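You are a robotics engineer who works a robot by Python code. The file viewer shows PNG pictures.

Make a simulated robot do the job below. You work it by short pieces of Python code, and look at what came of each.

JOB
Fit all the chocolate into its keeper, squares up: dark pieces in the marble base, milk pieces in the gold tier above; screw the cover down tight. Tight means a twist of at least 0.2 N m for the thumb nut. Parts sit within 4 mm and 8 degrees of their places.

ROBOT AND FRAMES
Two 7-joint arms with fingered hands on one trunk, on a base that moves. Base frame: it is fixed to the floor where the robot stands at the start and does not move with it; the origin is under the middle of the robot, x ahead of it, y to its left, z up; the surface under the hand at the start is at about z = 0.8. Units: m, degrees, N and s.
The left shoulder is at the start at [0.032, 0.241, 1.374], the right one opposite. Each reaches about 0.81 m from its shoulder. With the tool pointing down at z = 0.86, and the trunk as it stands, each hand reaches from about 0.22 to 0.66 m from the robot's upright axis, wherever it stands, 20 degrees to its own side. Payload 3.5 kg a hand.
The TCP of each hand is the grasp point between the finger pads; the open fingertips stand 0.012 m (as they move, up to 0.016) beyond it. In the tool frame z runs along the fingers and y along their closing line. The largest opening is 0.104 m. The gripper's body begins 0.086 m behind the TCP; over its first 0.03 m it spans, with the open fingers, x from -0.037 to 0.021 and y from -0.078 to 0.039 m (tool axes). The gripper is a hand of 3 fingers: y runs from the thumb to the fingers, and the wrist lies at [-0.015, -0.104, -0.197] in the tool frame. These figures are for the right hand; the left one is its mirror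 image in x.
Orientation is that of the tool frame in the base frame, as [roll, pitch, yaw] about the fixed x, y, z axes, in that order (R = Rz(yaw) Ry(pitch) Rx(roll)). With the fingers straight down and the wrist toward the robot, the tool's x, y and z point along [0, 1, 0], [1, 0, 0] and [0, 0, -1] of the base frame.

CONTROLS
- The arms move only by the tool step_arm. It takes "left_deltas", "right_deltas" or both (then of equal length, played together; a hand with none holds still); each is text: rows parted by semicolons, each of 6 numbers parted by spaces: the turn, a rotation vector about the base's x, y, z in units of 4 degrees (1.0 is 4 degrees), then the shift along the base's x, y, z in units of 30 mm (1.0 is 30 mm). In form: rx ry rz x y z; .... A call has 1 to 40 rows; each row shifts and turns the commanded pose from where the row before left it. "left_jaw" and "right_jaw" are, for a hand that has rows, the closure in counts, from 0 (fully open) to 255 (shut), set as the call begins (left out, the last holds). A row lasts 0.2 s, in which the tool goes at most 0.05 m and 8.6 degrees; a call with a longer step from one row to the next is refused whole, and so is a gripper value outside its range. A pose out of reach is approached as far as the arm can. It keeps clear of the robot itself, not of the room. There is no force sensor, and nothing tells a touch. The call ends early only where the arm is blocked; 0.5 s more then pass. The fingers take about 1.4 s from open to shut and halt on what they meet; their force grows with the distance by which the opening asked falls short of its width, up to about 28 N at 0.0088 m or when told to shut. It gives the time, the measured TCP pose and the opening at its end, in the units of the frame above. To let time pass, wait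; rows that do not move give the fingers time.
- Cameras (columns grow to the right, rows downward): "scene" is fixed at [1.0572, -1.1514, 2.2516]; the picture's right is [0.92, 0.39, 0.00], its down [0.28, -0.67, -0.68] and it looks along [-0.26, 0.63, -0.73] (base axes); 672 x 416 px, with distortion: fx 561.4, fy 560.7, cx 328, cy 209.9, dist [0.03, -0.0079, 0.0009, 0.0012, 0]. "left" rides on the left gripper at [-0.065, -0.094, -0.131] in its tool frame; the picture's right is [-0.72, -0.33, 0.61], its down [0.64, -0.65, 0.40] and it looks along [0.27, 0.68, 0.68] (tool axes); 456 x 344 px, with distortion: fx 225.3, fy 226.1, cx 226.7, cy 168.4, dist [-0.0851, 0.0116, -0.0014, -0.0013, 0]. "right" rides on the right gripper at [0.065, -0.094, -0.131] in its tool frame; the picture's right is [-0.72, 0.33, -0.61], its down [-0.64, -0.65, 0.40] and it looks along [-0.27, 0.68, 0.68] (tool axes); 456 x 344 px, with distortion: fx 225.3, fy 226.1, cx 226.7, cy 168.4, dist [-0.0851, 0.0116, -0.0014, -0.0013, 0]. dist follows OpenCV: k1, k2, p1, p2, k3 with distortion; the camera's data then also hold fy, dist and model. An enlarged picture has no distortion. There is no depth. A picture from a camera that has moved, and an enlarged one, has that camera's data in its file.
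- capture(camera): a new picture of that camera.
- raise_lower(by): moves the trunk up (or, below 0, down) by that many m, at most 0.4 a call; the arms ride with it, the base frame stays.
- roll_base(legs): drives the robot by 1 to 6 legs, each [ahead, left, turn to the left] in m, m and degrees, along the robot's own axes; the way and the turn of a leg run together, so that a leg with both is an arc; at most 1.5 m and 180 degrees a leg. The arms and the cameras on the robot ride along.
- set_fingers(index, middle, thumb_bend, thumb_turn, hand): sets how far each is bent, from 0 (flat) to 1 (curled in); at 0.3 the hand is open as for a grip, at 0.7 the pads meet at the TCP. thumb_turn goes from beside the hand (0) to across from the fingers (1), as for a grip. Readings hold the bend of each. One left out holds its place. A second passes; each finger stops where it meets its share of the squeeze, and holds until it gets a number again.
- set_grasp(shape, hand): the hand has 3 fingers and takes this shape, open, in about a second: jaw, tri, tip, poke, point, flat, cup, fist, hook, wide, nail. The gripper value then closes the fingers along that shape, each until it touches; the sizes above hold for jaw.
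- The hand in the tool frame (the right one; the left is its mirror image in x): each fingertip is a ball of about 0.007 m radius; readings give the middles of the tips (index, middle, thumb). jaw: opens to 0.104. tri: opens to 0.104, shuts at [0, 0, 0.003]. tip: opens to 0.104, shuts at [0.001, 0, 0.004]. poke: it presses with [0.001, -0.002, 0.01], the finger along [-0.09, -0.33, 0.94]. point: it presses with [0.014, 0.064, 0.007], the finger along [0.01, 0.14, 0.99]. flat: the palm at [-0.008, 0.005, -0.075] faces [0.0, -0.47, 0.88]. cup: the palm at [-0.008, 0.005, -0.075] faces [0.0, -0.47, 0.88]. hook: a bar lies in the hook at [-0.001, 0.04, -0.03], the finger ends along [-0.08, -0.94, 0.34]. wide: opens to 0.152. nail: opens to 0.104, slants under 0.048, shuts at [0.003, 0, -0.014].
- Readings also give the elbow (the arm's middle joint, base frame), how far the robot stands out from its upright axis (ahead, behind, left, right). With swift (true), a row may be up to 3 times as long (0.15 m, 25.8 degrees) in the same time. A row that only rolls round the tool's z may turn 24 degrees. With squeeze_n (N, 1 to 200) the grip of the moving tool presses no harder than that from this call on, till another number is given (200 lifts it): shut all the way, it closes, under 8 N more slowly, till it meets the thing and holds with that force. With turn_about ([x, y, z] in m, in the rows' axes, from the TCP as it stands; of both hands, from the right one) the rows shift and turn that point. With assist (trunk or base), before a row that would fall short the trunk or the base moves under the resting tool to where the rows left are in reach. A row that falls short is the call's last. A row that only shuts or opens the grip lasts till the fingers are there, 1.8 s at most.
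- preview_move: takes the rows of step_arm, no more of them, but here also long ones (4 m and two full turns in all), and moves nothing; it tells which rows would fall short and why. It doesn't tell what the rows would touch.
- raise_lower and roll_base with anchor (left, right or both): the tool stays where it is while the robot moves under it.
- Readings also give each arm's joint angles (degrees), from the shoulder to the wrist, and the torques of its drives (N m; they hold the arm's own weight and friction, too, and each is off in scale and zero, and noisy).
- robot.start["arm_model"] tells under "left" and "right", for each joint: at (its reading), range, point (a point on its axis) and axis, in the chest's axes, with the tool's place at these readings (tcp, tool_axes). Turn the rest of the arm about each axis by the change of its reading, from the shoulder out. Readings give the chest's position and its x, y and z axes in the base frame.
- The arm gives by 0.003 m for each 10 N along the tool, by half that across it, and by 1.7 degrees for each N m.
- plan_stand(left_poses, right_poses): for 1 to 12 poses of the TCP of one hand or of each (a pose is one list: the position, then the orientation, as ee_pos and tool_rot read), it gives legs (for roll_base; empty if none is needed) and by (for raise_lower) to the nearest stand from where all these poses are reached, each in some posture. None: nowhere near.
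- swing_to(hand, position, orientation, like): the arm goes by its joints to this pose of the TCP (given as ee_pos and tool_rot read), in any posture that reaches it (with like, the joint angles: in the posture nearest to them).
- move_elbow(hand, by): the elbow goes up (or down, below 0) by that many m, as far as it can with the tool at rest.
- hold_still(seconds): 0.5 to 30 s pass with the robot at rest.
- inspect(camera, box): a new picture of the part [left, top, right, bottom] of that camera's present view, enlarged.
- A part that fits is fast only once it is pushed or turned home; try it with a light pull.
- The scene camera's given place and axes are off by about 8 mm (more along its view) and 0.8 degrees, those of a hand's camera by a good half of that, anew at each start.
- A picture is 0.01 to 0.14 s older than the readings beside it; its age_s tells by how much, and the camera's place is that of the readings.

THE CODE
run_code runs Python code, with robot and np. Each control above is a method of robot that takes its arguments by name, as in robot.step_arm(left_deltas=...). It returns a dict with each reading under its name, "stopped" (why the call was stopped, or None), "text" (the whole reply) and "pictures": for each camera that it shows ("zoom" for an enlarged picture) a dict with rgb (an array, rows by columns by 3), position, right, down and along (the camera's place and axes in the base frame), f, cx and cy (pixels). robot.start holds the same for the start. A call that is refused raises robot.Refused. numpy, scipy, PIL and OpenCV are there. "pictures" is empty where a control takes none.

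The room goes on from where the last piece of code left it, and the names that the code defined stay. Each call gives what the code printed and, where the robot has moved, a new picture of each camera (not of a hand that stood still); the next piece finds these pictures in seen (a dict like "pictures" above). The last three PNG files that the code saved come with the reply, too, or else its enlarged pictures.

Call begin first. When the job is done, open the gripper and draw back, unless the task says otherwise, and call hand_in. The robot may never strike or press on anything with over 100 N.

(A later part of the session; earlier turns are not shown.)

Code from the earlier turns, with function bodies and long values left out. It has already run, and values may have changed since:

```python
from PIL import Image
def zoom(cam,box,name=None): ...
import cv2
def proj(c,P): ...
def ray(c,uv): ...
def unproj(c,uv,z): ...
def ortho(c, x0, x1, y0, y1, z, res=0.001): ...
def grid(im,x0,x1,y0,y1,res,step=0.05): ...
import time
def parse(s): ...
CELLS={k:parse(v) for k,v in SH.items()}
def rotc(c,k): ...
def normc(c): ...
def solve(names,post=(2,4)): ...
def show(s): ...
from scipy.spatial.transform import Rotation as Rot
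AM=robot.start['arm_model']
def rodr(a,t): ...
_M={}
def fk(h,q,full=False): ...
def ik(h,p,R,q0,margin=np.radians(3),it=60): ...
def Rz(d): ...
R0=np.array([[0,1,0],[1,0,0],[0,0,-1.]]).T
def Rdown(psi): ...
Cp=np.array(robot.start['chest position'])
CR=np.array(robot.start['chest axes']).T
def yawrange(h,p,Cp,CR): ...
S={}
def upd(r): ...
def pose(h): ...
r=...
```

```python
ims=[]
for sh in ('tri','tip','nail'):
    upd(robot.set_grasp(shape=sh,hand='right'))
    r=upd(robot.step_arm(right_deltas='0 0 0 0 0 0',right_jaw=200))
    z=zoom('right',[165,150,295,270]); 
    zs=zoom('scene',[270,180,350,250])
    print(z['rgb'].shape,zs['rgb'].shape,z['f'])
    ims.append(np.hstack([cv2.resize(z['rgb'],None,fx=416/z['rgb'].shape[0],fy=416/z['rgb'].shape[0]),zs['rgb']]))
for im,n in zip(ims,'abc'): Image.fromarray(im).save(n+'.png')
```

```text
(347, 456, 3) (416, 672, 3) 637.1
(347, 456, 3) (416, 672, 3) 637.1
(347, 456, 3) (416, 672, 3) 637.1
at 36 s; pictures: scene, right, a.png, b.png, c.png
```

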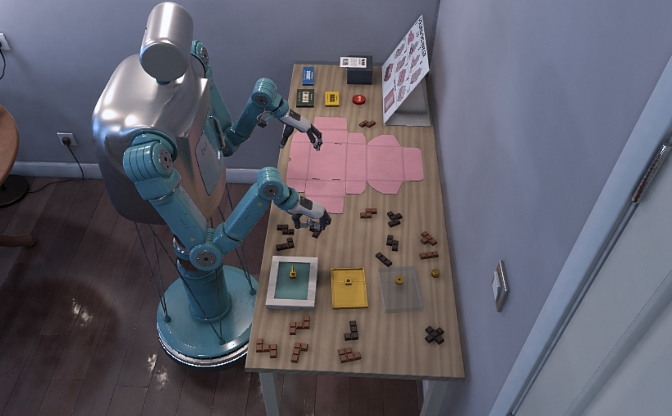

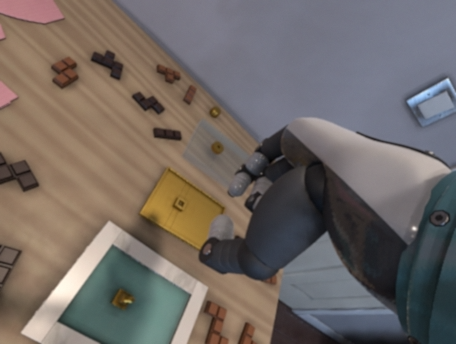

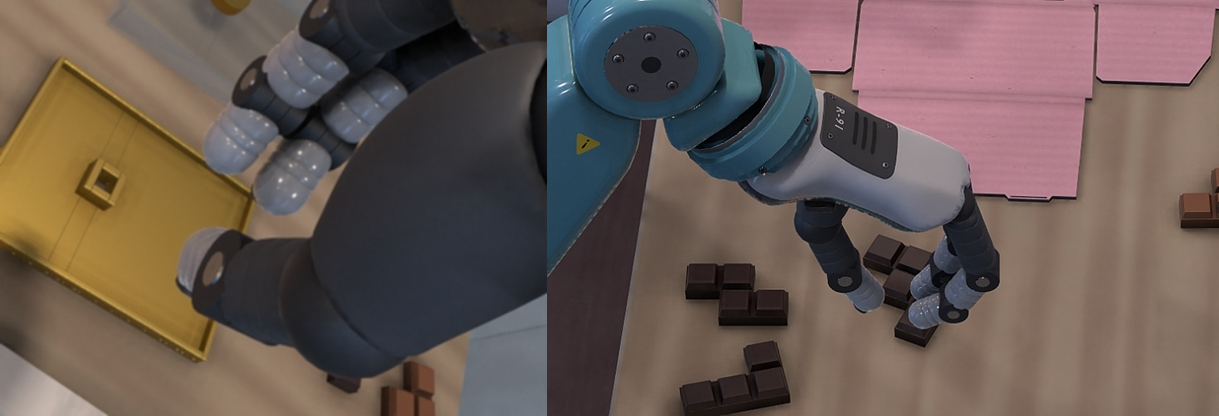

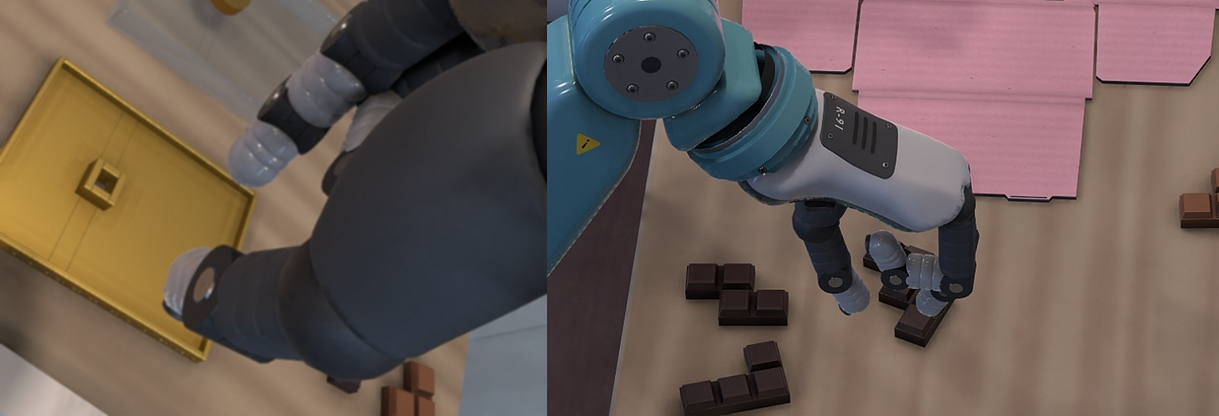

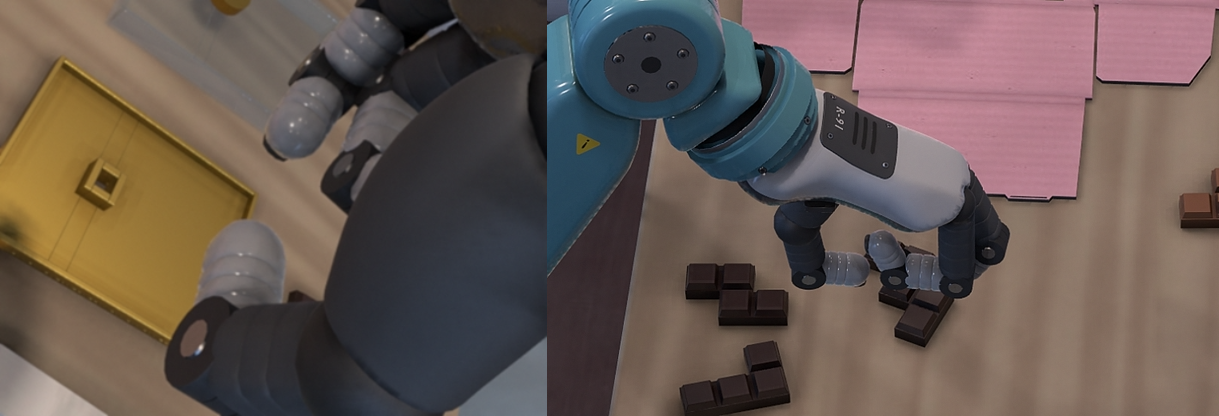

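```python
TH=20.0
RT=Rz(TH)
def T2B(u,v,z): return RT@np.array([u,v,z])
def B2T(p): return np.asarray(p)@RT
CMD={}
def resync(h):
    p,R=pose(h); CMD[h]=(p.copy(),R.copy())
for h in ('left','right'): resync(h)
def psi_of(R): return np.degrees(np.arctan2(R[1,1],R[0,1]))
def rows_to(p0,R0_,p,R,step=0.035,ang=7.0,rv=None):
    if rv is None: rv=Rot.from_matrix(R@R0_.T).as_rotvec(degrees=True)
    d=p-p0
    n=int(max(1,np.ceil(np.linalg.norm(d)/step-1e-9),np.ceil(np.linalg.norm(rv)/ang-1e-9)))
    return [np.r_[rv/n/4,d/n/0.03]]*n
def fmt(rows): return '; '.join(' '.join('%.5f'%x for x in r) for r in rows)
def play(h,rows,jaw=None,**kw):
    r=None
    for i in range(0,len(rows),40):
        a={h+'_deltas':fmt(rows[i:i+40])}
        if jaw is not None: a[h+'_jaw']=int(jaw)
        r=upd(robot.step_arm(**a,**kw))
        if r['stopped']: print('STOPPED',r['stopped']); break
    return r
def go(h,p=None,R=None,step=0.035,ang=7.0,rv=None,jaw=None,quiet=False,**kw):
    p0,R0_=CMD[h]
    p=p0 if p is None else np.asarray(p,float); R=R0_ if R is None else R
    r=play(h,rows_to(p0,R0_,p,R,step,ang,rv),jaw,**kw)
    CMD[h]=(p.copy(),R.copy())
    pm,Rm=pose(h); e=(pm-p)*1000; er=Rot.from_matrix(Rm@R.T).as_rotvec(degrees=True)
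    if not quiet or np.linalg.norm(e)>4: print(h,'err mm',e.round(1),'deg',er.round(2),'q',S[h+'_joint angles'],'w',S[h+'_width'])
    if r['stopped']: resync(h); raise RuntimeError(r['text'])
    return r
upd(robot.set_grasp(shape='tri',hand='right'))
r=go('right',[0.50,-0.12,0.93],Rdown(20))
print(r['text'])
```

```text
right err mm [ 0.2  1.3 -3. ] deg [-0.09 -0.03 -0.1 ] q [10.1, 13.8, -35.8, 125.9, -7.8, -93.3, 36.9] w 0.0971
clock: 38.6
left_ee_pos: [0.4129, 0.112, 1.0388]
left_tool_rot: [180.0, 0.0, 109.9]
left_width: 0.1036
left_shape: jaw
left_bend: [0.3, 0.3, 0.3, 0.97]
left_fingertips: [[-0.0062, 0.0582, 0.0032], [0.0109, 0.0594, 0.0038], [0.0002, -0.0595, 0.0014]]
left_joint angles: [15.6, -6.3, -19.3, 138.5, -15.0, -115.3, 8.7]
left_joint torques: [5.99, -2.58, -0.22, 3.43, -0.04, 0.63, 0.09]
left_elbow: [0.1525, 0.0839, 1.0055]
right_ee_pos: [0.5002, -0.1187, 0.927]
right_tool_rot: [-180.0, 0.1, 109.9]
right_width: 0.0971
right_shape: tri
right_bend: [0.3, 0.3, 0.35, 0.97]
right_fingertips: [[0.0074, 0.0586, 0.0027], [-0.01, 0.0594, 0.004], [0.0005, -0.0592, 0.0015]]
right_joint angles: [10.1, 13.8, -35.8, 125.9, -7.8, -93.3, 36.9]
right_joint torques: [4.36, -0.94, 1.99, 4.49, -0.23, 0.63, 0.03]
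right_elbow: [0.2938, -0.3937, 0.9998]
right joints allow a turn about the tool's z of: [40.0, -250.0]
trunk travel left (down, up): [-0.389, 0.365]
robot x, y, heading: [0.0969, -0.1464, 20.3]
stands out: [0.465, 0.24, 0.299, 0.364]
chest position: [0.1195, -0.1393, 1.2944]
chest axes: [[0.9378, 0.3405, -0.0676], [-0.3412, 0.94, 0.0], [0.0635, 0.0231, 0.9977]]
at 39 s; pictures: scene, right
```

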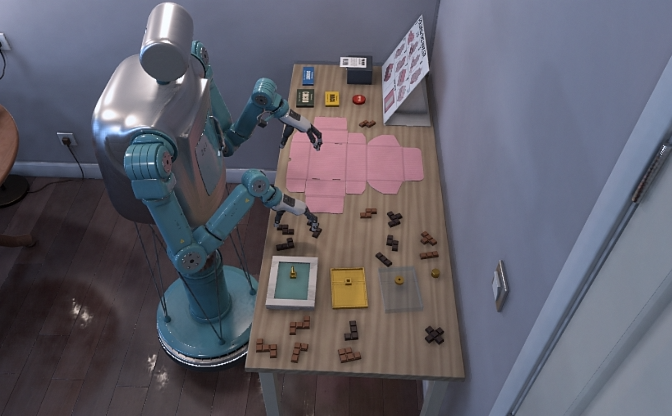

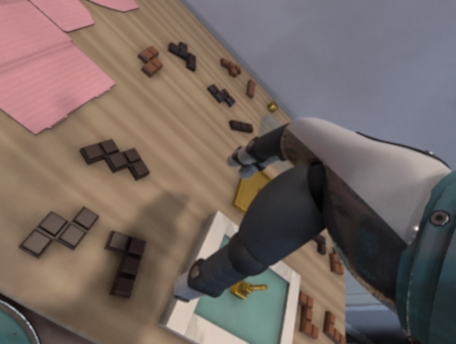

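```python
z=zoom('right',[70,120,170,196],'a.png')
z=zoom('right',[10,185,160,300],'b.png')
z=zoom('right',[200,240,300,316],'c.png')
for i in range(4):
    go('right',[0.50,-0.12,0.94]); go('right',[0.50,-0.12,0.93])
r=upd(robot.hold_still(seconds=1)); print(r['right_ee_pos'])
```

```text
right err mm [-0.7  0.5 -2.7] deg [-0.06 -0.13 -0.1 ] q [11.2, 13.3, -35.4, 127.2, -7.1, -95.5, 36.2] w 0.0971
right err mm [ 0.9  0.2 -3.3] deg [-0.06 -0.13 -0.1 ] q [10.2, 13.7, -35.5, 126.0, -7.5, -93.4, 36.6] w 0.0971
right err mm [ 0.5  1.1 -2.2] deg [-0.06 -0.13 -0.1 ] q [11.2, 13.1, -35.4, 127.4, -7.3, -95.8, 36.1] w 0.0971
right err mm [ 0.  -0.3 -2.6] deg [-0.06 -0.13 -0.1 ] q [10.1, 13.6, -35.5, 126.0, -7.6, -93.4, 36.5] w 0.0971
right err mm [ 1.1  0.  -0.7] deg [-0.06 -0.13 -0.1 ] q [11.0, 13.2, -35.2, 127.5, -7.2, -95.7, 35.9] w 0.0971
right err mm [ 0.8  0.1 -2.5] deg [-0.06 -0.13 -0.1 ] q [10.1, 13.6, -35.3, 126.0, -7.5, -93.3, 36.4] w 0.0971
right err mm [-0.3 -0.7 -3. ] deg [-0.06 -0.13 -0.1 ] q [10.9, 13.2, -35.0, 127.3, -7.2, -95.4, 35.8] w 0.0971
right err mm [-0.4 -1.  -2.6] deg [-0.09 -0.03 -0.1 ] q [9.9, 13.5, -35.3, 126.2, -7.7, -93.5, 36.3] w 0.0971
[0.4999, -0.121, 0.9277]
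at 51 s; pictures: scene, a.png, b.png, c.png
```

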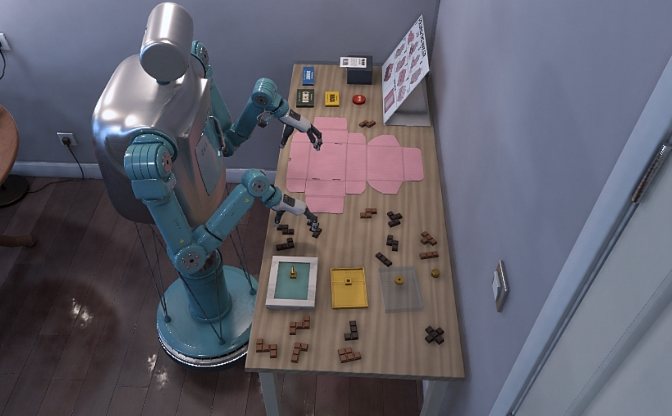

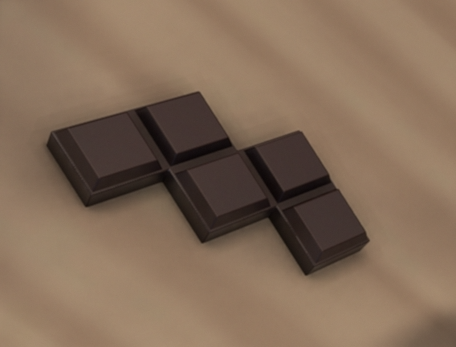

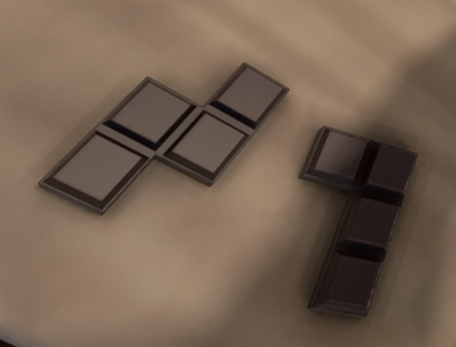

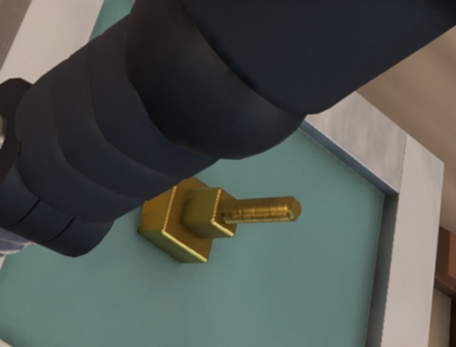

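```python
def camnom(h):
    sx=1 if h=='right' else -1
    return np.array([0.065*sx,-0.094,-0.131])
# exact nominal mount from start readings
MOUNT={}
for h in ('left','right'):
    c=robot.start['pictures'][h]; p=np.array(robot.start[h+'_ee_pos']); R=Rot.from_euler('xyz',robot.start[h+'_tool_rot'],degrees=True).as_matrix()
    Rc=np.array([c['right'],c['down'],c['along']]).T
    MOUNT[h]=(R.T@(c['position']-p),R.T@Rc); print(h,MOUNT[h])
def camnow(h):
    p,R=pose(h); t,Rm=MOUNT[h]; Rc=R@Rm
    c={k:v for k,v in robot.start['pictures'][h].items() if k!='rgb'}
    c.update(position=p+R@t,right=Rc[:,0],down=Rc[:,1],along=Rc[:,2]); return c
def snap(h,box=None):
    if box is None:
        r=robot.capture(camera=h); c=dict(r['pictures'][h])
    else:
        r=robot.inspect(camera=h,box=[int(round(b)) for b in box]); c=dict(r['pictures']['zoom'])
    c['cam']=h
    if h!='scene':
        c['tool']=pose(h); c['cmd']=(CMD[h][0].copy(),CMD[h][1].copy())
    return c
def boxfor(h,pts,pad=6,minw=76):
    c=camnow(h) if h!='scene' else robot.start['pictures']['scene']
    W,H=(456,344) if h!='scene' else (672,416)
    pts=np.asarray(pts)
    d=(pts-c['position']); d=d/np.linalg.norm(d,axis=1,keepdims=True)
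    if (d@c['along']).min()<0.45: return None
    uv=proj(c,pts); lo=uv.min(0)-pad; hi=uv.max(0)+pad
    ce=(lo+hi)/2
    if not(0<ce[0]<W and 0<ce[1]<H): return None
    w=max(hi[0]-lo[0],(hi[1]-lo[1])*W/H,minw); hh=w*H/W
    b=[max(0,ce[0]-w/2),max(0,ce[1]-hh/2),min(W,ce[0]+w/2),min(H,ce[1]+hh/2)]
    return b
def ring(P,rad,n=12,dz=(0,)):
    return np.array([[P[0]+rad*np.cos(a),P[1]+rad*np.sin(a),P[2]+d] for a in np.arange(n)*2*np.pi/n for d in dz])
def look(h,P,rad,dz=(0,)):
    b=boxfor(h,ring(P,rad,dz=dz))
    return None if b is None else snap(h,b)
def montage(ims,name,cols=3,size=(456,344)):
    ims=[cv2.resize(i,size) if i.shape[:2]!=size[::-1] else i for i in ims]
    while len(ims)%cols: ims.append(np.zeros_like(ims[0]))
    Image.fromarray(np.vstack([np.hstack(ims[i:i+cols]) for i in range(0,len(ims),cols)])).save(name)
TG={'dZ':([0.43,-0.052,0.805],0.042),'dL':([0.462,-0.11,0.805],0.042),'dW':([0.517,-0.008,0.805],0.045),'base':([0.553,-0.243,0.82],0.11)}
CAL=[]
def calview(p,psi,tilt=(0,0)):
    R=Rot.from_rotvec([tilt[0],tilt[1],0],degrees=True).as_matrix()@Rdown(psi)
    go('right',p,R)
    v={'full':snap('right')}
    for k,(P,rad) in TG.items():
        z=look('right',P,rad)
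        if z is not None: v[k]=z
    CAL.append(v)
calview([0.50,-0.19,0.93],-20)
calview([0.50,-0.26,0.93],-10)
calview([0.52,-0.30,0.94],20)
calview([0.55,-0.28,0.93],60)
calview([0.54,-0.20,0.93],90)
calview([0.52,-0.14,0.90],60)
montage([v['full']['rgb'] for v in CAL],'a.png')
```

```text
left (array([-0.0639    , -0.09437192, -0.13076491]), array([[-0.7196    ,  0.6397    ,  0.2699    ],
       [-0.32597044, -0.65440429,  0.6822151 ],
       [ 0.61303201,  0.40295846,  0.67949172]]))
right (array([ 0.0653, -0.0936, -0.1304]), array([[-0.7185, -0.6424, -0.2668],
       [ 0.3284, -0.6514,  0.6839],
       [-0.6132,  0.4037,  0.679 ]]))
right err mm [-0.6 -1.1 -3.1] deg [-0.15  0.16 -0.1 ] q [4.4, 6.2, -30.7, 127.2, -31.0, -108.7, 57.1] w 0.0971
right err mm [-0.2  1.2 -0.6] deg [-0.2   0.03  0.2 ] q [-5.0, 19.5, -19.8, 138.1, -15.4, -100.5, 50.2] w 0.0971
right err mm [ 0.   2.2 -1.1] deg [-0.19 -0.07 -0.1 ] q [-12.3, 39.9, -3.9, 138.4, 19.5, -78.4, 31.6] w 0.0971
right err mm [ 0.9 -1.1 -0.6] deg [-0.1  -0.17  0.1 ] q [0.5, 55.3, -12.0, 121.1, 58.2, -59.0, -9.6] w 0.0971
right err mm [-0.1 -0.7 -1.3] deg [ 0.  -0.3  0.1] q [22.4, 45.5, -29.2, 110.6, 70.4, -70.0, -36.5] w 0.0971
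right err mm [-1.1  1.4 -0.6] deg [-0.09  0.05 -0.5 ] q [14.6, 32.2, -32.3, 118.1, 32.5, -69.5, 3.1] w 0.0971
at 73 s; pictures: scene, right, a.png
```

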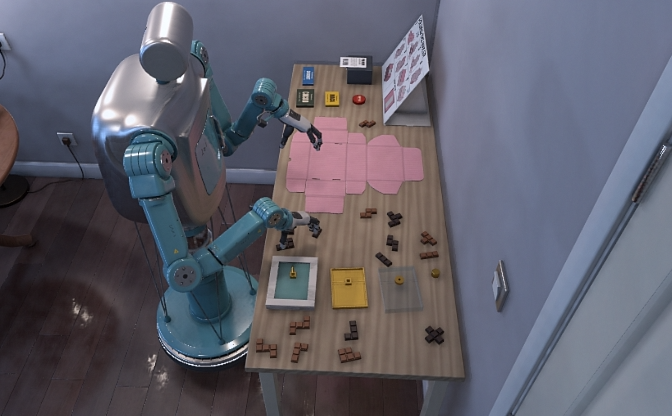

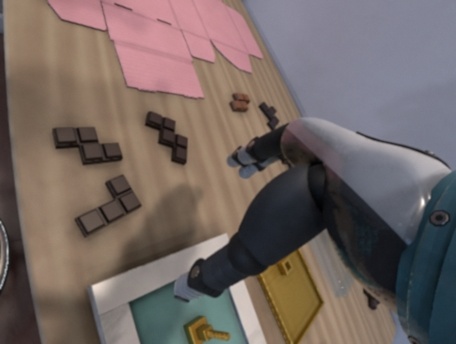

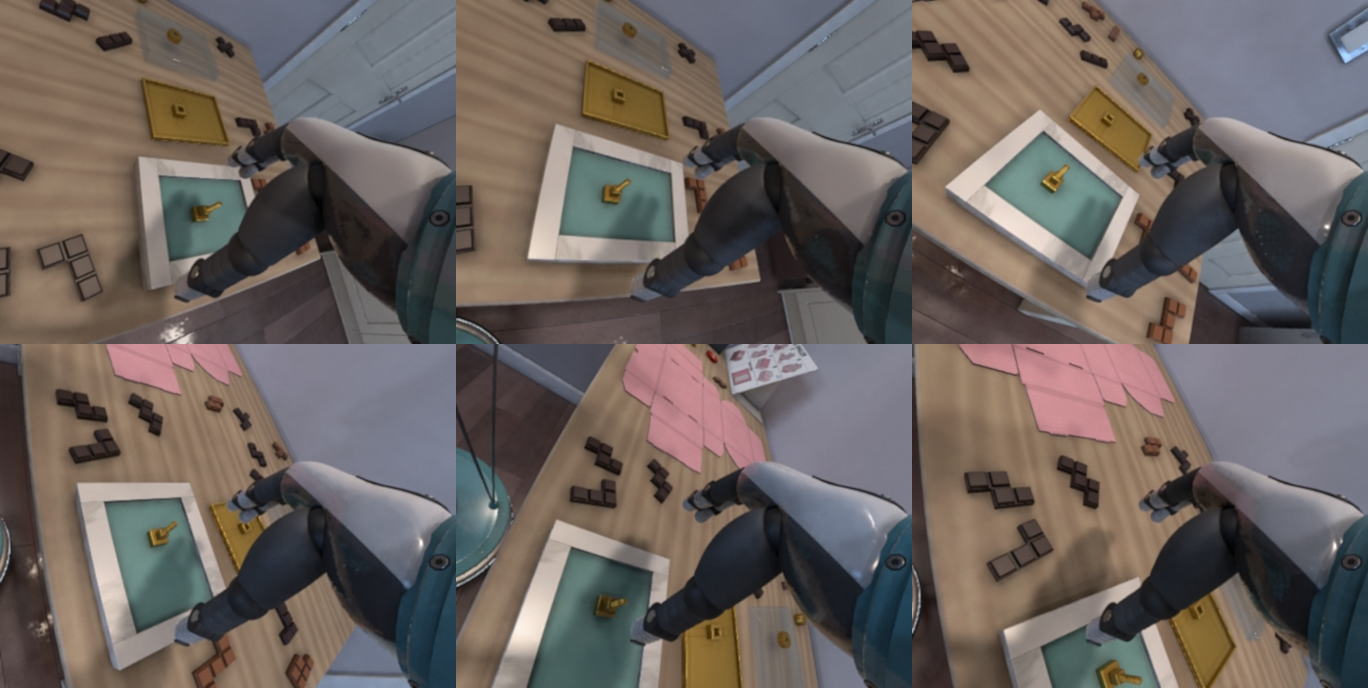

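```python
calview([0.47,-0.07,0.87],60)
calview([0.46,-0.11,0.88],110)
calview([0.50,-0.16,0.95],130)
calview([0.50,-0.20,1.00],60)
calview([0.47,-0.13,0.92],30,(-8,15))
calview([0.46,-0.08,0.88],0)
calview([0.46,-0.10,0.92],-45)
calview([0.50,-0.20,0.96],-55)
calview([0.50,-0.24,0.96],-10,(0,15))
montage([v['full']['rgb'] for v in CAL[6:]],'a.png')
for v in CAL:
    c=v['full']; p,R=c['tool']; Rc=np.array([c['right'],c['down'],c['along']]).T
    print((R.T@(c['position']-p)*1000).round(2), Rot.from_matrix(MOUNT['right'][1].T@R.T@Rc).as_rotvec(degrees=True).round(2), [k for k in v], [ (np.abs(v[k]['position']-c['position']).max()*1000).round(2) for k in v])
```

```text
right err mm [-0.7  0.  -1.6] deg [-0.12  0.19 -0.3 ] q [13.5, 20.2, -41.5, 113.8, 17.4, -69.8, 8.0] w 0.0971
right err mm [ 0.3  0.4 -2.7] deg [ 0.26 -0.12  0.2 ] q [28.9, 34.0, -48.5, 106.0, 66.2, -68.6, -44.6] w 0.0971
right err mm [-1.2  0.  -1.4] deg [ 0.27 -0.17 -0.2 ] q [40.4, 39.3, -45.2, 102.5, 86.4, -85.1, -64.8] w 0.0971
right err mm [-0.8  0.2 -0.3] deg [ 0.27  0.07 -0.1 ] q [19.8, 53.2, -28.5, 137.1, 49.1, -73.8, 15.8] w 0.0971
right err mm [-0.6 -1.2 -2.2] deg [-0.42  0.   -0.11] q [25.9, 25.0, -46.1, 121.9, 21.6, -101.3, 44.5] w 0.0971
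right err mm [ 0.  -1.  -1.4] deg [ 0.1  0.  -0. ] q [18.3, 11.6, -58.2, 113.1, -18.2, -102.2, 73.1] w 0.0971
right err mm [-0.7 -0.2  0.1] deg [ 0.07 -0.07  0.  ] q [78.0, 7.9, -109.4, 105.0, 60.6, -110.4, 167.5] w 0.0971
right err mm [-2.4  0.4 -1.8] deg [-0.02 -0.14  0.1 ] q [87.5, 26.7, -111.9, 119.7, 66.9, -108.5, 171.7] w 0.0971
right err mm [-1.1  0.5 -1.5] deg [-0.2  -0.45  0.19] q [96.8, 50.1, -120.7, 133.7, 51.6, -81.7, 120.7] w 0.0971
[  64.65  -93.49 -132.36] [-0.02  0.06  0.06] ['full', 'dL', 'base'] [np.float64(0.0), np.float64(0.1), np.float64(0.1)]
[  65.53  -93.29 -130.83] [-0.15  0.08  0.15] ['full', 'base'] [np.float64(0.0), np.float64(0.1)]
[  64.57  -92.38 -131.23] [-0.09  0.09  0.13] ['full', 'dL', 'dW', 'base'] [np.float64(0.0), np.float64(0.3), np.float64(0.3), np.float64(0.3)]
[  66.38  -92.19 -130.83] [-0.09  0.22  0.23] ['full', 'dZ', 'dL', 'dW', 'base'] [np.float64(0.0), np.float64(0.1), np.float64(0.2), np.float64(0.2), np.float64(0.2)]
[  64.48  -92.49 -130.24] [-0.18  0.23  0.25] ['full', 'dZ', 'dL', 'dW', 'base'] [np.float64(0.0), np.float64(0.2), np.float64(0.2), np.float64(0.2), np.float64(0.2)]
[  63.68  -95.07 -130.63] [ 0.2   0.06 -0.05] ['full', 'dZ', 'dL', 'dW'] [np.float64(0.0), np.float64(0.2), np.float64(0.3), np.float64(0.3)]
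[  64.94  -91.89 -130.47] [0.09 0.26 0.16] ['full', 'dZ', 'dL', 'dW'] [np.float64(0.0), np.float64(0.3), np.float64(0.4), np.float64(0.4)]
[  65.38  -93.05 -133.65] [-0.19  0.16  0.09] ['full', 'dZ', 'dL', 'dW'] [np.float64(0.0), np.float64(0.1), np.float64(0.2), np.float64(0.2)]
[  62.79  -94.23 -130.4 ] [ 0.03 -0.03  0.07] ['full', 'dZ', 'dL', 'dW'] [np.float64(0.0), np.float64(0.2), np.float64(0.3), np.float64(0.2)]
[  62.52  -93.67 -129.71] [-0.06  0.13 -0.06] ['full', 'dZ', 'dL', 'dW', 'base'] [np.float64(0.0), np.float64(0.1), np.float64(0.1), np.float64(0.1), np.float64(0.1)]
[  65.36  -92.77 -129.85] [0.19 0.22 0.09] ['full', 'dZ', 'dL', 'dW', 'base'] [np.float64(0.0), np.float64(0.3), np.float64(0.3), np.float64(0.3), np.float64(0.3)]
[  66.33  -93.   -130.58] [-0.02  0.21  0.01] ['full', 'dZ', 'dL', 'dW', 'base'] [np.float64(0.0), np.float64(0.2), np.float64(0.2), np.float64(0.2), np.float64(0.2)]
[  65.28  -94.19 -130.19] [ 0.11  0.07 -0.07] ['full', 'dZ', 'dL', 'dW', 'base'] [np.float64(0.0), np.float64(0.2), np.float64(0.2), np.float64(0.2), np.float64(0.2)]
[  66.17  -93.25 -130.25] [-0.08  0.31 -0.08] ['full', 'dL', 'base'] [np.float64(0.0), np.float64(0.1), np.float64(0.1)]
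[  64.4   -92.68 -132.93] [-0.22  0.06  0.22] ['full', 'dL', 'base'] [np.float64(0.0), np.float64(0.1), np.float64(0.1)]
at 111 s; pictures: scene, right, a.png
```

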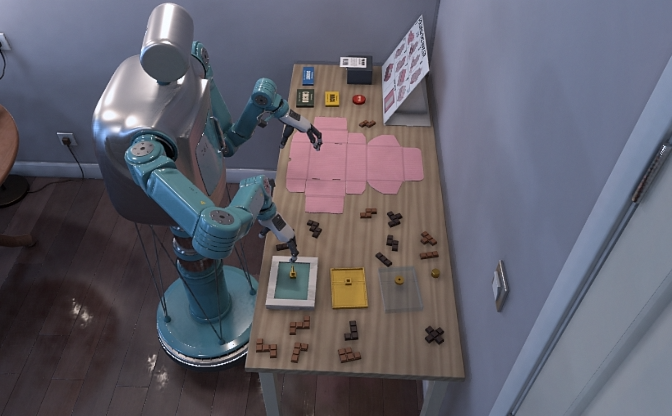

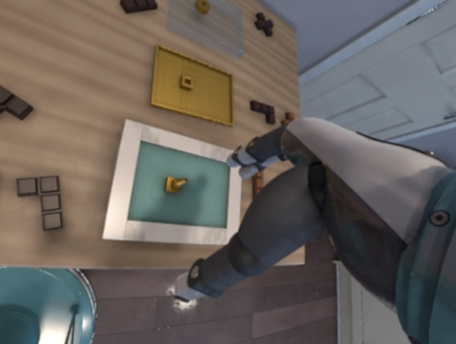

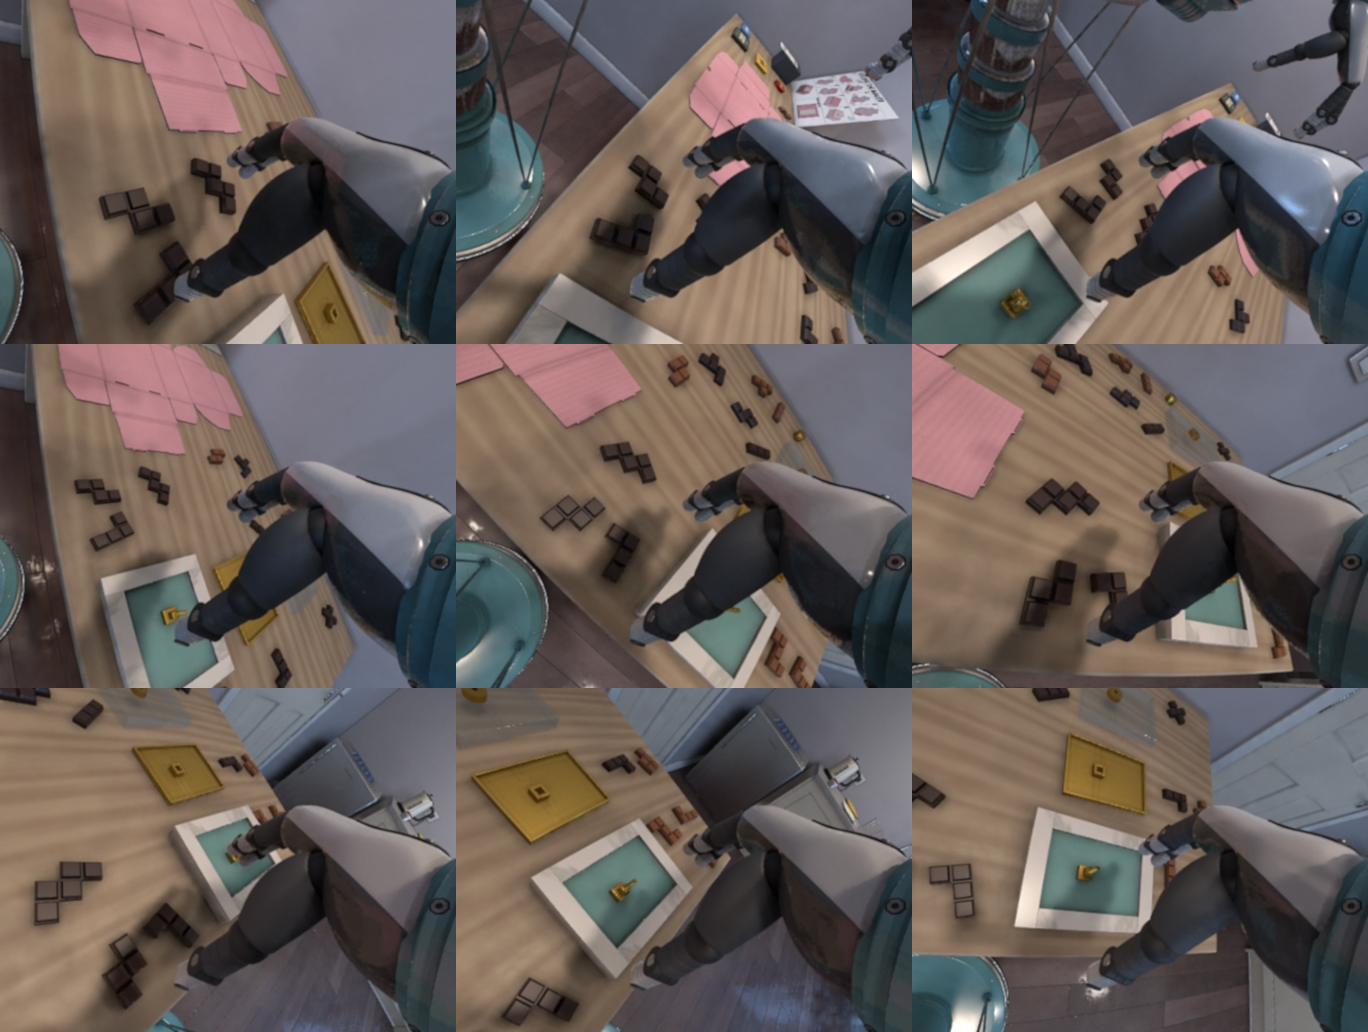

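```python
from scipy.ndimage import map_coordinates, gaussian_filter
from scipy.spatial import ConvexHull
G=dict(a=0.020,g=0.0003,h1=0.006,h2=0.009,t=0.0072,b=0.009)
def frustum(cx,cy,z0,z1,r0,r1):
    r0=np.broadcast_to(r0,2); r1=np.broadcast_to(r1,2)
    return np.array([[cx+sx*r[0],cy+sy*r[1],z] for z,r in ((z0,r0),(z1,r1)) for sx,sy in ((-1,-1),(1,-1),(1,1),(-1,1))])
def boxv(x0,x1,y0,y1,z0,z1): return frustum((x0+x1)/2,(y0+y1)/2,z0,z1,[(x1-x0)/2,(y1-y0)/2],[(x1-x0)/2,(y1-y0)/2])
def cen(name): return np.mean(CELLS[name],0)
def piece_model(name,G,polys=True):
    cells=CELLS[name]; cs=set(cells); c0=cen(name); a=G['a']; g=G['g']; P=[];E=[];K=[]
    for (i,j) in cells:
        cx,cy=(i-c0[0])*a,(j-c0[1])*a
        f=frustum(cx,cy,G['h1'],G['h2'],G['b'],G['t'])
        if polys:
            P.append(f); P.append(frustum(cx,cy,0,G['h1'],a/2-g,a/2-g))
            if (i+1,j) in cs: P.append(frustum(cx+a/2,cy,0,G['h1'],a/2-g,a/2-g))
            if (i,j+1) in cs: P.append(frustum(cx,cy+a/2,0,G['h1'],a/2-g,a/2-g))
        for k in range(4):
            E.append((f[4+k],f[4+(k+1)%4])); K.append(0)
        for dx,dy in ((1,0),(0,1),(-1,0),(0,-1)):
            if (i+dx,j+dy) in cs: continue
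            n=np.array([dx,dy,0.]); tt=np.array([-dy,dx,0.]); m=np.array([cx,cy,0])+n*(a/2-g)
            for z,kk in ((0,1),(G['h1'],2)):
                E.append((m-tt*(a/2-g)+[0,0,z],m+tt*(a/2-g)+[0,0,z])); K.append(kk)
    return dict(polys=P,edges=np.array(E),kind=np.array(K))
def planes(V):
    eq=ConvexHull(V).equations; _,i=np.unique(eq.round(7),axis=0,return_index=True); return eq[i]
def occluded(pts,cam,PL,eps=1e-4):
    d=cam-pts; L=np.linalg.norm(d,axis=1); d=d/L[:,None]; occ=np.zeros(len(pts),bool)
    for eq in PL:
        num=-(pts@eq[:,:3].T+eq[:,3]+eps); den=d@eq[:,:3].T
        with np.errstate(divide='ignore',invalid='ignore'): t=num/den
        t0=np.where(den<0,t,-np.inf).max(1); t1=np.where(den>=0,t,np.inf).min(1)
        occ|=(t1>np.maximum(t0,0))&(t0<L)
    return occ
def xf(T,P): return P@T[1].T+T[0]
def pose2(x,y,z,th): return (np.array([x,y,z]),Rz(th))
def sil(c,model,T):
    m=np.zeros(c['rgb'].shape[:2],np.uint8)
    for V in model['polys']:
        uv=proj(c,xf(T,V)); cv2.fillConvexPoly(m,cv2.convexHull((uv*16).astype(np.int32)),1,shift=4)
    return m
HOPEN=np.array([(224,158),(245,143),(275,128),(290,120),(305,115),(330,118),(370,132),(400,147),(430,155),(470,165),(470,360),(410,360),(385,305),(355,282),(335,255),(325,232),(300,248),(270,267),(245,277),(220,298),(205,297),(190,305),(172,298),(175,280),(190,260),(225,240),(240,212),(265,182),(290,162),(280,160),(262,172),(245,180),(226,168)],float)
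def handmask(c,poly,dil=3):
    full={k:v for k,v in robot.start['pictures'][c['cam']].items() if k!='rgb'}
    full.update(position=np.zeros(3),right=np.array([1.,0,0]),down=np.array([0,1.,0]),along=np.array([0,0,1.]))
    pp=np.vstack([np.linspace(poly[i],poly[(i+1)%len(poly)],4,endpoint=False) for i in range(len(poly))])
    d=ray(full,pp); cc=dict(c); cc.update({k:full[k] for k in('position','right','down','along')})
    uv=proj(cc,d); m=np.zeros(c['rgb'].shape[:2],np.uint8); cv2.fillPoly(m,[uv.astype(np.int32)],1)
    k=int(dil*c['f']/225)*2+1
    return cv2.dilate(m,np.ones((k,k),np.uint8))
def overlay(c,items,scale=1):
    im=cv2.resize(c['rgb'],None,fx=scale,fy=scale,interpolation=cv2.INTER_CUBIC) if scale!=1 else c['rgb'].copy()
    for model,T,col in items:
        PL=model.setdefault('PL',[planes(V) for V in model['polys']]); cl=(c['position']-T[0])@T[1]
        s=np.linspace(0,1,9)[None,:,None]; E=model['edges']; pts=(E[:,0,None]*(1-s)+E[:,1,None]*s).reshape(-1,3)
        vis=~occluded(pts,cl,PL) if PL else np.ones(len(pts),bool)
        uv=(proj(c,xf(T,pts[vis]))+0.5)*scale-0.5
        for u in uv:
            if np.abs(u).max()<5000: cv2.circle(im,(int(round(u[0])),int(round(u[1]))),0,col,-1)
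    return im
OB={'dZ':[0.43,-0.052,0.80,20],'dL':[0.462,-0.11,0.80,36],'dW':[0.517,-0.008,0.80,0]}
ims=[]
for v in CAL[3:9]:
    for k in OB:
        if k in v: ims.append(overlay(v[k],[(piece_model(k,G),pose2(*OB[k]),(0,255,0))]))
montage(ims[:9],'a.png');montage(ims[9:],'b.png')
```

```text
at 111 s; pictures: a.png, b.png
```

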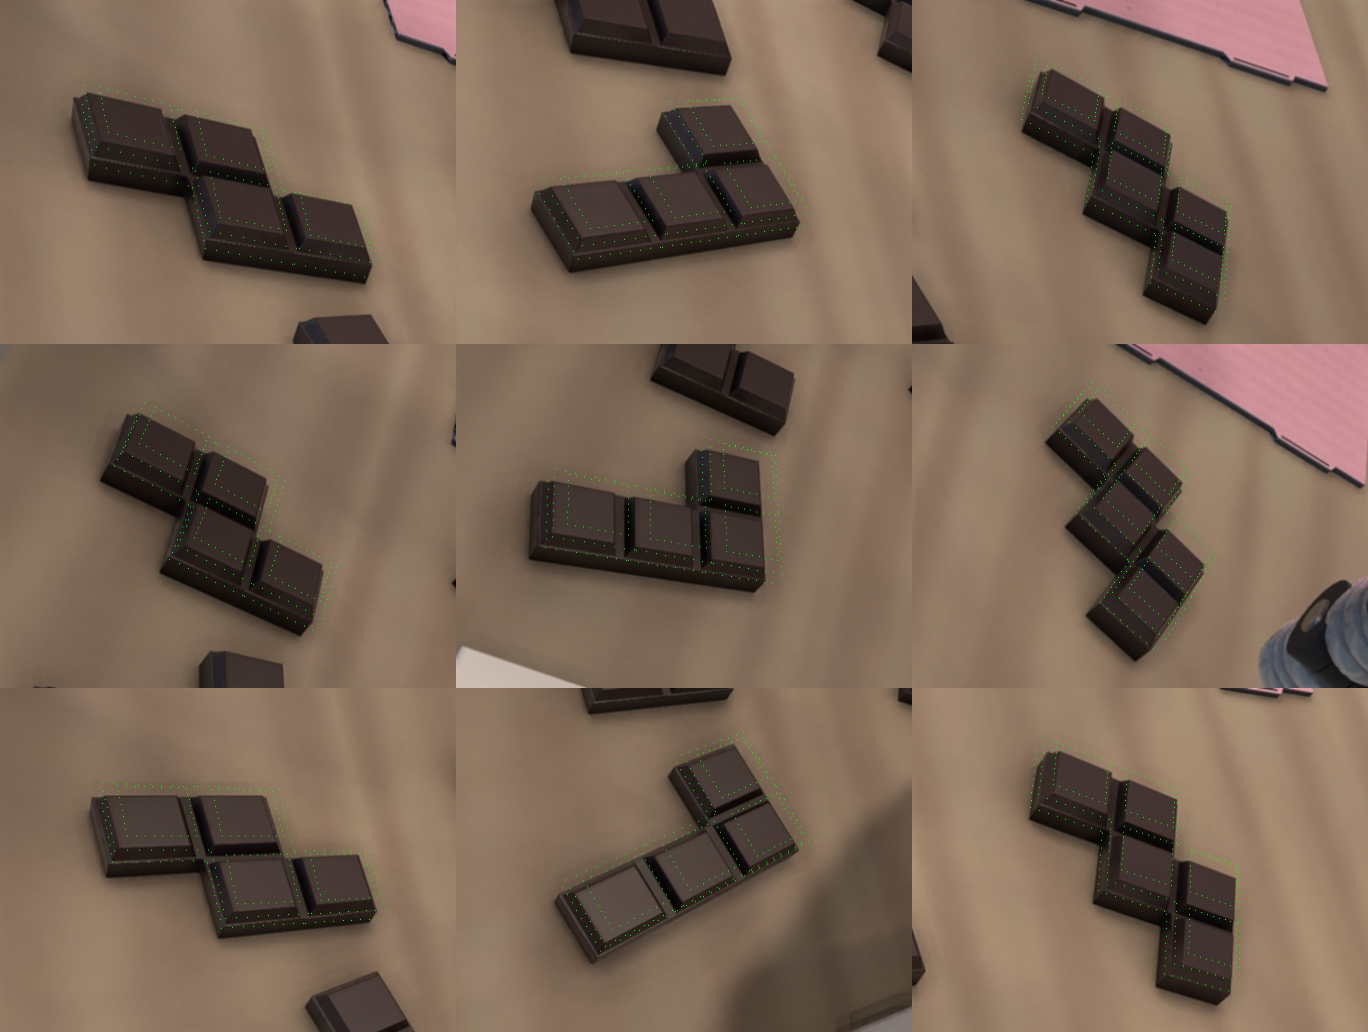

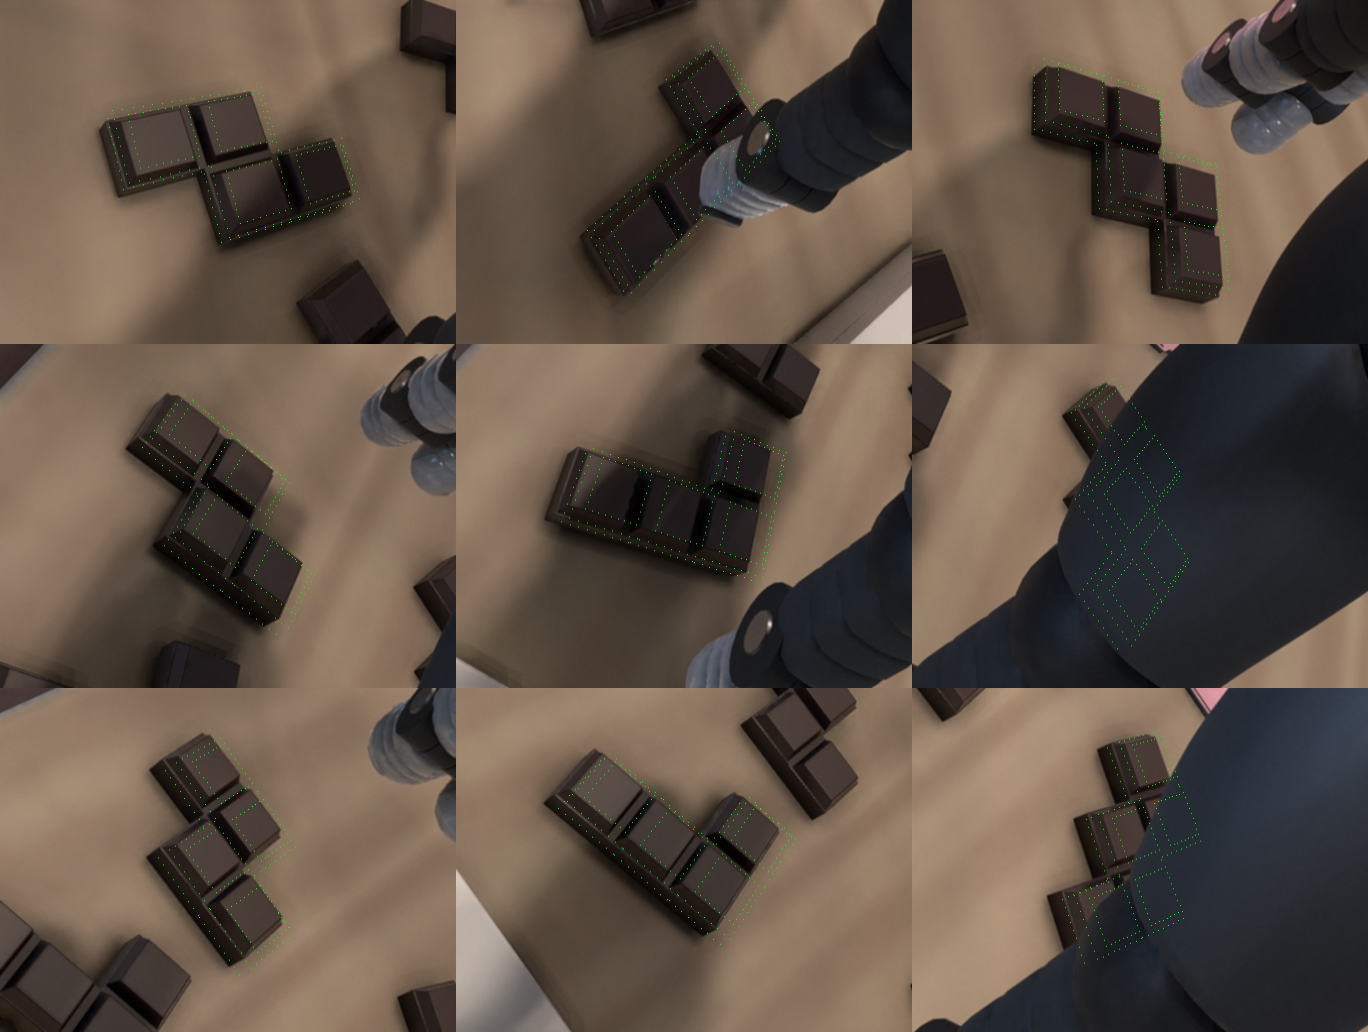

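```python
def rect_edges(x0,x1,y0,y1,z):
    c=np.array([[x0,y0,z],[x1,y0,z],[x1,y1,z],[x0,y1,z]]); return [(c[i],c[(i+1)%4]) for i in range(4)]
GB=dict(wo=0.075,lo=0.095,wi=0.051,li=0.071,H=0.022,F=0.010,pb=0.009,pH=0.022,py=0.020,pb2=0.005,pH2=0.036)
def base_model(B,polys=True):
    wo,lo,wi,li,H,F=[B[k] for k in('wo','lo','wi','li','H','F')]
    pb,py,pb2=B['pb'],B['py'],B['pb2']
    P=[boxv(-wo,wo,-lo,lo,0,F),boxv(-wo,-wi,-lo,lo,0,H),boxv(wi,wo,-lo,lo,0,H),boxv(-wo,wo,li,lo,0,H),boxv(-wo,wo,-lo,-li,0,H),
       boxv(-pb,pb,py-pb,py+pb,F,B['pH']),boxv(-pb2,pb2,py-pb2,py+pb2,F,B['pH2']),boxv(-.003,.003,py-.003,py+.003,F,0.062)] if polys else []
    E=rect_edges(-wo,wo,-lo,lo,H)+rect_edges(-wi,wi,-li,li,H)+rect_edges(-wi,wi,-li,li,F)+rect_edges(-wo,wo,-lo,lo,0)+rect_edges(-pb,pb,py-pb,py+pb,B['pH'])+rect_edges(-pb,pb,py-pb,py+pb,F)+rect_edges(-pb2,pb2,py-pb2,py+pb2,B['pH2'])
    return dict(polys=P,edges=np.array(E),kind=np.repeat(np.arange(7),4))
def prep(c):
    if 'g' not in c:
        f=np.sqrt(c['rgb'].astype(np.float32)+4)
        c['g']=np.stack([gaussian_filter(f[...,i],0.7) for i in range(3)],-1)
    return c['g']
def match(c,model,T,L=6,spacing=0.002,mask=None,kinds=None,extra=(),thr=0.10,endgap=0.0012):
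    g=prep(c); E=model['edges']; idx=[];ss=[]
    for i,(A,B) in enumerate(E):
        if kinds is not None and model['kind'][i] not in kinds: continue
        l=np.linalg.norm(B-A); n=max(2,int(l/spacing))
        n=min(n,30); e=min(0.3,endgap/l); idx+= [i]*n; ss+=list(np.linspace(e,1-e,n))
    idx=np.array(idx); ss=np.array(ss)
    pl=E[idx,0]*(1-ss[:,None])+E[idx,1]*ss[:,None]
    if 'PL' not in model: model['PL']=[planes(V) for V in model['polys']]
    ok=~occluded(pl,(c['position']-T[0])@T[1],model['PL'])
    pw=xf(T,pl)
    for m2,T2 in extra:
        if 'PL' not in m2: m2['PL']=[planes(V) for V in m2['polys']]
        ok&=~occluded((pw-T2[0])@T2[1],(c['position']-T2[0])@T2[1],m2['PL'],eps=3e-4)
    ok&=((pw-c['position'])@c['along'])>0.02
    uv=proj(c,pw); d=proj(c,xf(T,pl+(E[idx,1]-E[idx,0])*0.01))-uv; d/=np.linalg.norm(d,axis=1,keepdims=True)+1e-12
    n=np.stack([-d[:,1],d[:,0]],1); H,W=g.shape[:2]
    ok&=(uv[:,0]>L+3)&(uv[:,0]<W-L-4)&(uv[:,1]>L+3)&(uv[:,1]<H-L-4)
    if mask is not None:
        ok&=mask[np.clip(uv[:,1],0,H-1).astype(int),np.clip(uv[:,0],0,W-1).astype(int)]==0
    idx,ss,uv,n,d=idx[ok],ss[ok],uv[ok],n[ok],d[ok]
    if len(idx)==0: return None
    o=np.arange(-L-1,L+1.01,0.5); prof=0
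    for tt in (-2,0,2):
        P=uv[:,None]+o[None,:,None]*n[:,None]+tt*d[:,None]
        prof=prof+np.stack([map_coordinates(g[...,i],[P[...,1],P[...,0]],order=1,mode='nearest') for i in range(3)],-1)/3
    gr=np.linalg.norm(prof[:,2:]-prof[:,:-2],axis=-1); o=o[1:-1]
    pk=np.zeros_like(gr,bool); pk[:,1:-1]=(gr[:,1:-1]>=gr[:,:-2])&(gr[:,1:-1]>gr[:,2:])
    sc=np.where(pk,gr,0)*np.exp(-0.5*(o/(0.7*L))**2); j=np.clip(sc.argmax(1),1,len(o)-2); r=np.arange(len(j))
    a,b,cc=gr[r,j-1],gr[r,j],gr[r,j+1]; off=o[j]+0.5*np.clip(0.5*(a-cc)/(a-2*b+cc-1e-9),-1,1)
    good=(sc[r,j]>0)&(b>thr)
    w=np.clip(b/0.8,0.2,1)
    return dict(idx=idx[good],s=ss[good],uv=(uv+off[:,None]*n)[good],n=n[good],w=w[good],off=off[good],tot=len(idx))
def resid(c,edges,T,m):
    pl=edges[m['idx'],0]*(1-m['s'][:,None])+edges[m['idx'],1]*m['s'][:,None]
    return ((proj(c,xf(T,pl))-m['uv'])*m['n']).sum(1)
def camR(c): return np.array([c['right'],c['down'],c['along']]).T
def moved(c,x):   # x: shift (m) and rotvec (rad) in camera axes
    R=camR(c); R2=R@cv2.Rodrigues(np.asarray(x[3:6],float))[0]; d=dict(c)
    d.update(position=c['position']+R@x[:3],right=R2[:,0],down=R2[:,1],along=R2[:,2]); return d
def gn(fun,x,steps,it=6,verbose=False):
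    x=np.array(x,float)
    for _ in range(it):
        r,nd=fun(x); J=np.empty((len(r),len(x)))
        for i in range(len(x)):
            y=x.copy(); y[i]+=steps[i]; J[:,i]=(fun(y)[0]-r)
        w=np.ones(len(r)); dx=np.zeros(len(x))
        for _ in range(5):
            rr=r+J@dx; w[:nd]=1/(1+(rr[:nd]/gn.c)**2); A=J.T@(J*w[:,None])+1e-12*np.eye(len(x)); dx=-np.linalg.solve(A,J.T@(w*r))
        x+=dx*steps
    gn.cov=np.linalg.inv(A)*np.outer(steps,steps)
    return x
gn.c=1.5
for v in CAL:
    for k,c in v.items(): prep(c); c['mask']=handmask(c,HOPEN)
names=['dZ','dL','dW']
gk=['a','g','h1','h2','t']
def unpack(x):
    he=x[:6]; zt=x[6]; g=dict(G); g.update(zip(gk,x[7:12])); ob={n:pose2(x[12+3*i],x[13+3*i],zt,x[14+3*i]) for i,n in enumerate(names)}
    return he,zt,g,ob,x[21:].reshape(-1,6)
X=np.r_[np.zeros(6),0.798,[G[k] for k in gk],np.ravel([[OB[n][0],OB[n][1],OB[n][3]] for n in names]),np.zeros(6*len(CAL))]
X0=X.copy()
steps=np.r_[[1e-5]*3,[1e-4]*3,[1e-5]*6,[1e-5,1e-5,1e-2]*3,([1e-5]*3+[1e-4]*3)*len(CAL)]
t0=time.time()
for L,kinds,gs in ((20,(1,),1e-5),(14,(1,),1e-5),(8,(0,1),1e-4),(5,(0,1),1e-3),(4,(0,1),1e-3),(3,(0,1,2),1e-3)):
    he,zt,g,ob,pv=unpack(X); MM=[]
    mods={n:piece_model(n,g) for n in names}
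    for i,v in enumerate(CAL):
        for n in names:
            if n in v:
                m=match(moved(v[n],he+pv[i]),mods[n],ob[n],L=L,mask=v[n]['mask'],kinds=kinds,spacing=0.003)
                if m is not None and len(m['idx'])>5: MM.append((i,n,m))
    def fun(x):
        he,zt,g,ob,pv=unpack(x); ed={n:piece_model(n,g,False)['edges'] for n in names}
        r=np.concatenate([resid(moved(CAL[i][n],he+pv[i]),ed[n],ob[n],m)*m['w'] for i,n,m in MM])
        pr=np.r_[he[:3]/0.005,he[3:]/0.01,(x[7:12]-X0[7:12])/gs,(pv[:,:3]/0.0007).ravel()*3,(pv[:,3:]/0.002).ravel()*3]
        return np.r_[r,pr],len(r)
    gn.c=max(0.7,L/4); X=gn(fun,X,steps,it=2); r,nd=fun(X)
    he,zt,g,ob,pv=unpack(X)
    print(L,nd,np.median(np.abs(r[:nd])).round(2),(he[:3]*1000).round(2),np.degrees(he[3:]).round(2),round(zt,4),{k:round(g[k]*1000,2) for k in gk},round(time.time()-t0,1))
print(np.c_[pv[:,:3]*1000,np.degrees(pv[:,3:])].round(2)); print(X[12:21])
```

```text
20 963 1.54 [-5.54  1.14 -2.66] [0.01 0.74 0.29] 0.793 {'a': np.float64(19.99), 'g': np.float64(0.35), 'h1': np.float64(6.0), 'h2': np.float64(9.0), 't': np.float64(7.2)} 1.5
14 999 0.77 [-3.36  0.23 -5.43] [0.05 0.66 0.11] 0.7963 {'a': np.float64(19.99), 'g': np.float64(0.33), 'h1': np.float64(6.0), 'h2': np.float64(9.0), 't': np.float64(7.2)} 2.9
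8 3152 0.43 [-0.58 -0.55 -4.64] [0.02 0.35 0.02] 0.7995 {'a': np.float64(19.91), 'g': np.float64(0.4), 'h1': np.float64(6.0), 'h2': np.float64(11.24), 't': np.float64(7.43)} 4.4
5 3186 0.32 [-0.42 -0.41 -5.25] [ 0.09  0.35 -0.  ] 0.7994 {'a': np.float64(19.96), 'g': np.float64(0.41), 'h1': np.float64(6.0), 'h2': np.float64(11.57), 't': np.float64(7.45)} 5.8
4 3192 0.32 [-0.34 -0.5  -5.33] [ 0.09  0.34 -0.01] 0.7995 {'a': np.float64(19.96), 'g': np.float64(0.4), 'h1': np.float64(6.0), 'h2': np.float64(11.54), 't': np.float64(7.43)} 7.0
3 4716 0.31 [-0.42 -0.44 -5.25] [ 0.09  0.35 -0.02] 0.7994 {'a': np.float64(19.96), 'g': np.float64(0.42), 'h1': np.float64(7.27), 'h2': np.float64(11.56), 't': np.float64(7.43)} 8.2
[[-0.47 -0.17 -0.37  0.   -0.07  0.03]
 [ 0.    0.    0.    0.    0.    0.  ]
 [ 0.05  0.38 -0.12 -0.06  0.02  0.02]
 [ 0.02  0.48 -0.05 -0.07 -0.   -0.03]
 [ 0.13 -0.46  0.11  0.1  -0.   -0.  ]
 [ 0.1   0.    0.28 -0.02  0.03  0.01]
 [ 0.32  0.68 -0.66 -0.03  0.02 -0.1 ]
 [ 0.17  0.35  0.48 -0.04  0.02 -0.02]
 [-0.18  0.01  0.03 -0.01 -0.01  0.  ]
 [-0.4  -0.79  0.26  0.07 -0.07  0.08]
 [-0.05 -0.04 -0.41  0.01 -0.02 -0.01]
 [-0.26 -0.1  -0.34  0.   -0.03 -0.  ]
 [ 0.09 -0.07  0.25 -0.    0.02  0.02]
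 [ 0.09 -0.22  0.21  0.03  0.02  0.01]
 [ 0.4  -0.05  0.32  0.01  0.07 -0.01]]
[ 4.27258986e-01 -5.46363928e-02  2.28464107e+01  4.59102815e-01
 -1.14134448e-01  3.62584296e+01  5.16419408e-01 -1.12212636e-02
 -2.34983892e+00]
at 111 s; pictures: none, as the robot has not moved
```

```python
HE={'right':he.copy(),'left':np.zeros(6)}; G.update(g); ZT=zt
def fix(c): return moved(c,HE[c['cam']]) if c['cam'] in HE else c
PV=pv.copy()
BP=[0.553,-0.243,20.0]
ims=[overlay(moved(v['base'],he+pv[i]),[(base_model(GB),pose2(BP[0],BP[1],ZT,BP[2]),(255,0,0))],2) for i,v in enumerate(CAL) if i in (1,2,3,13)]
montage(ims,'a.png',2,(912,688))
ims=[overlay(moved(CAL[i][n],he+pv[i]),[(piece_model(n,G),ob[n],(0,255,0))],2) for i,n in ((3,'dL'),(5,'dZ'),(6,'dZ'),(11,'dW'))]
montage(ims,'b.png',2,(912,688))
```

```text
at 111 s; pictures: a.png, b.png
```

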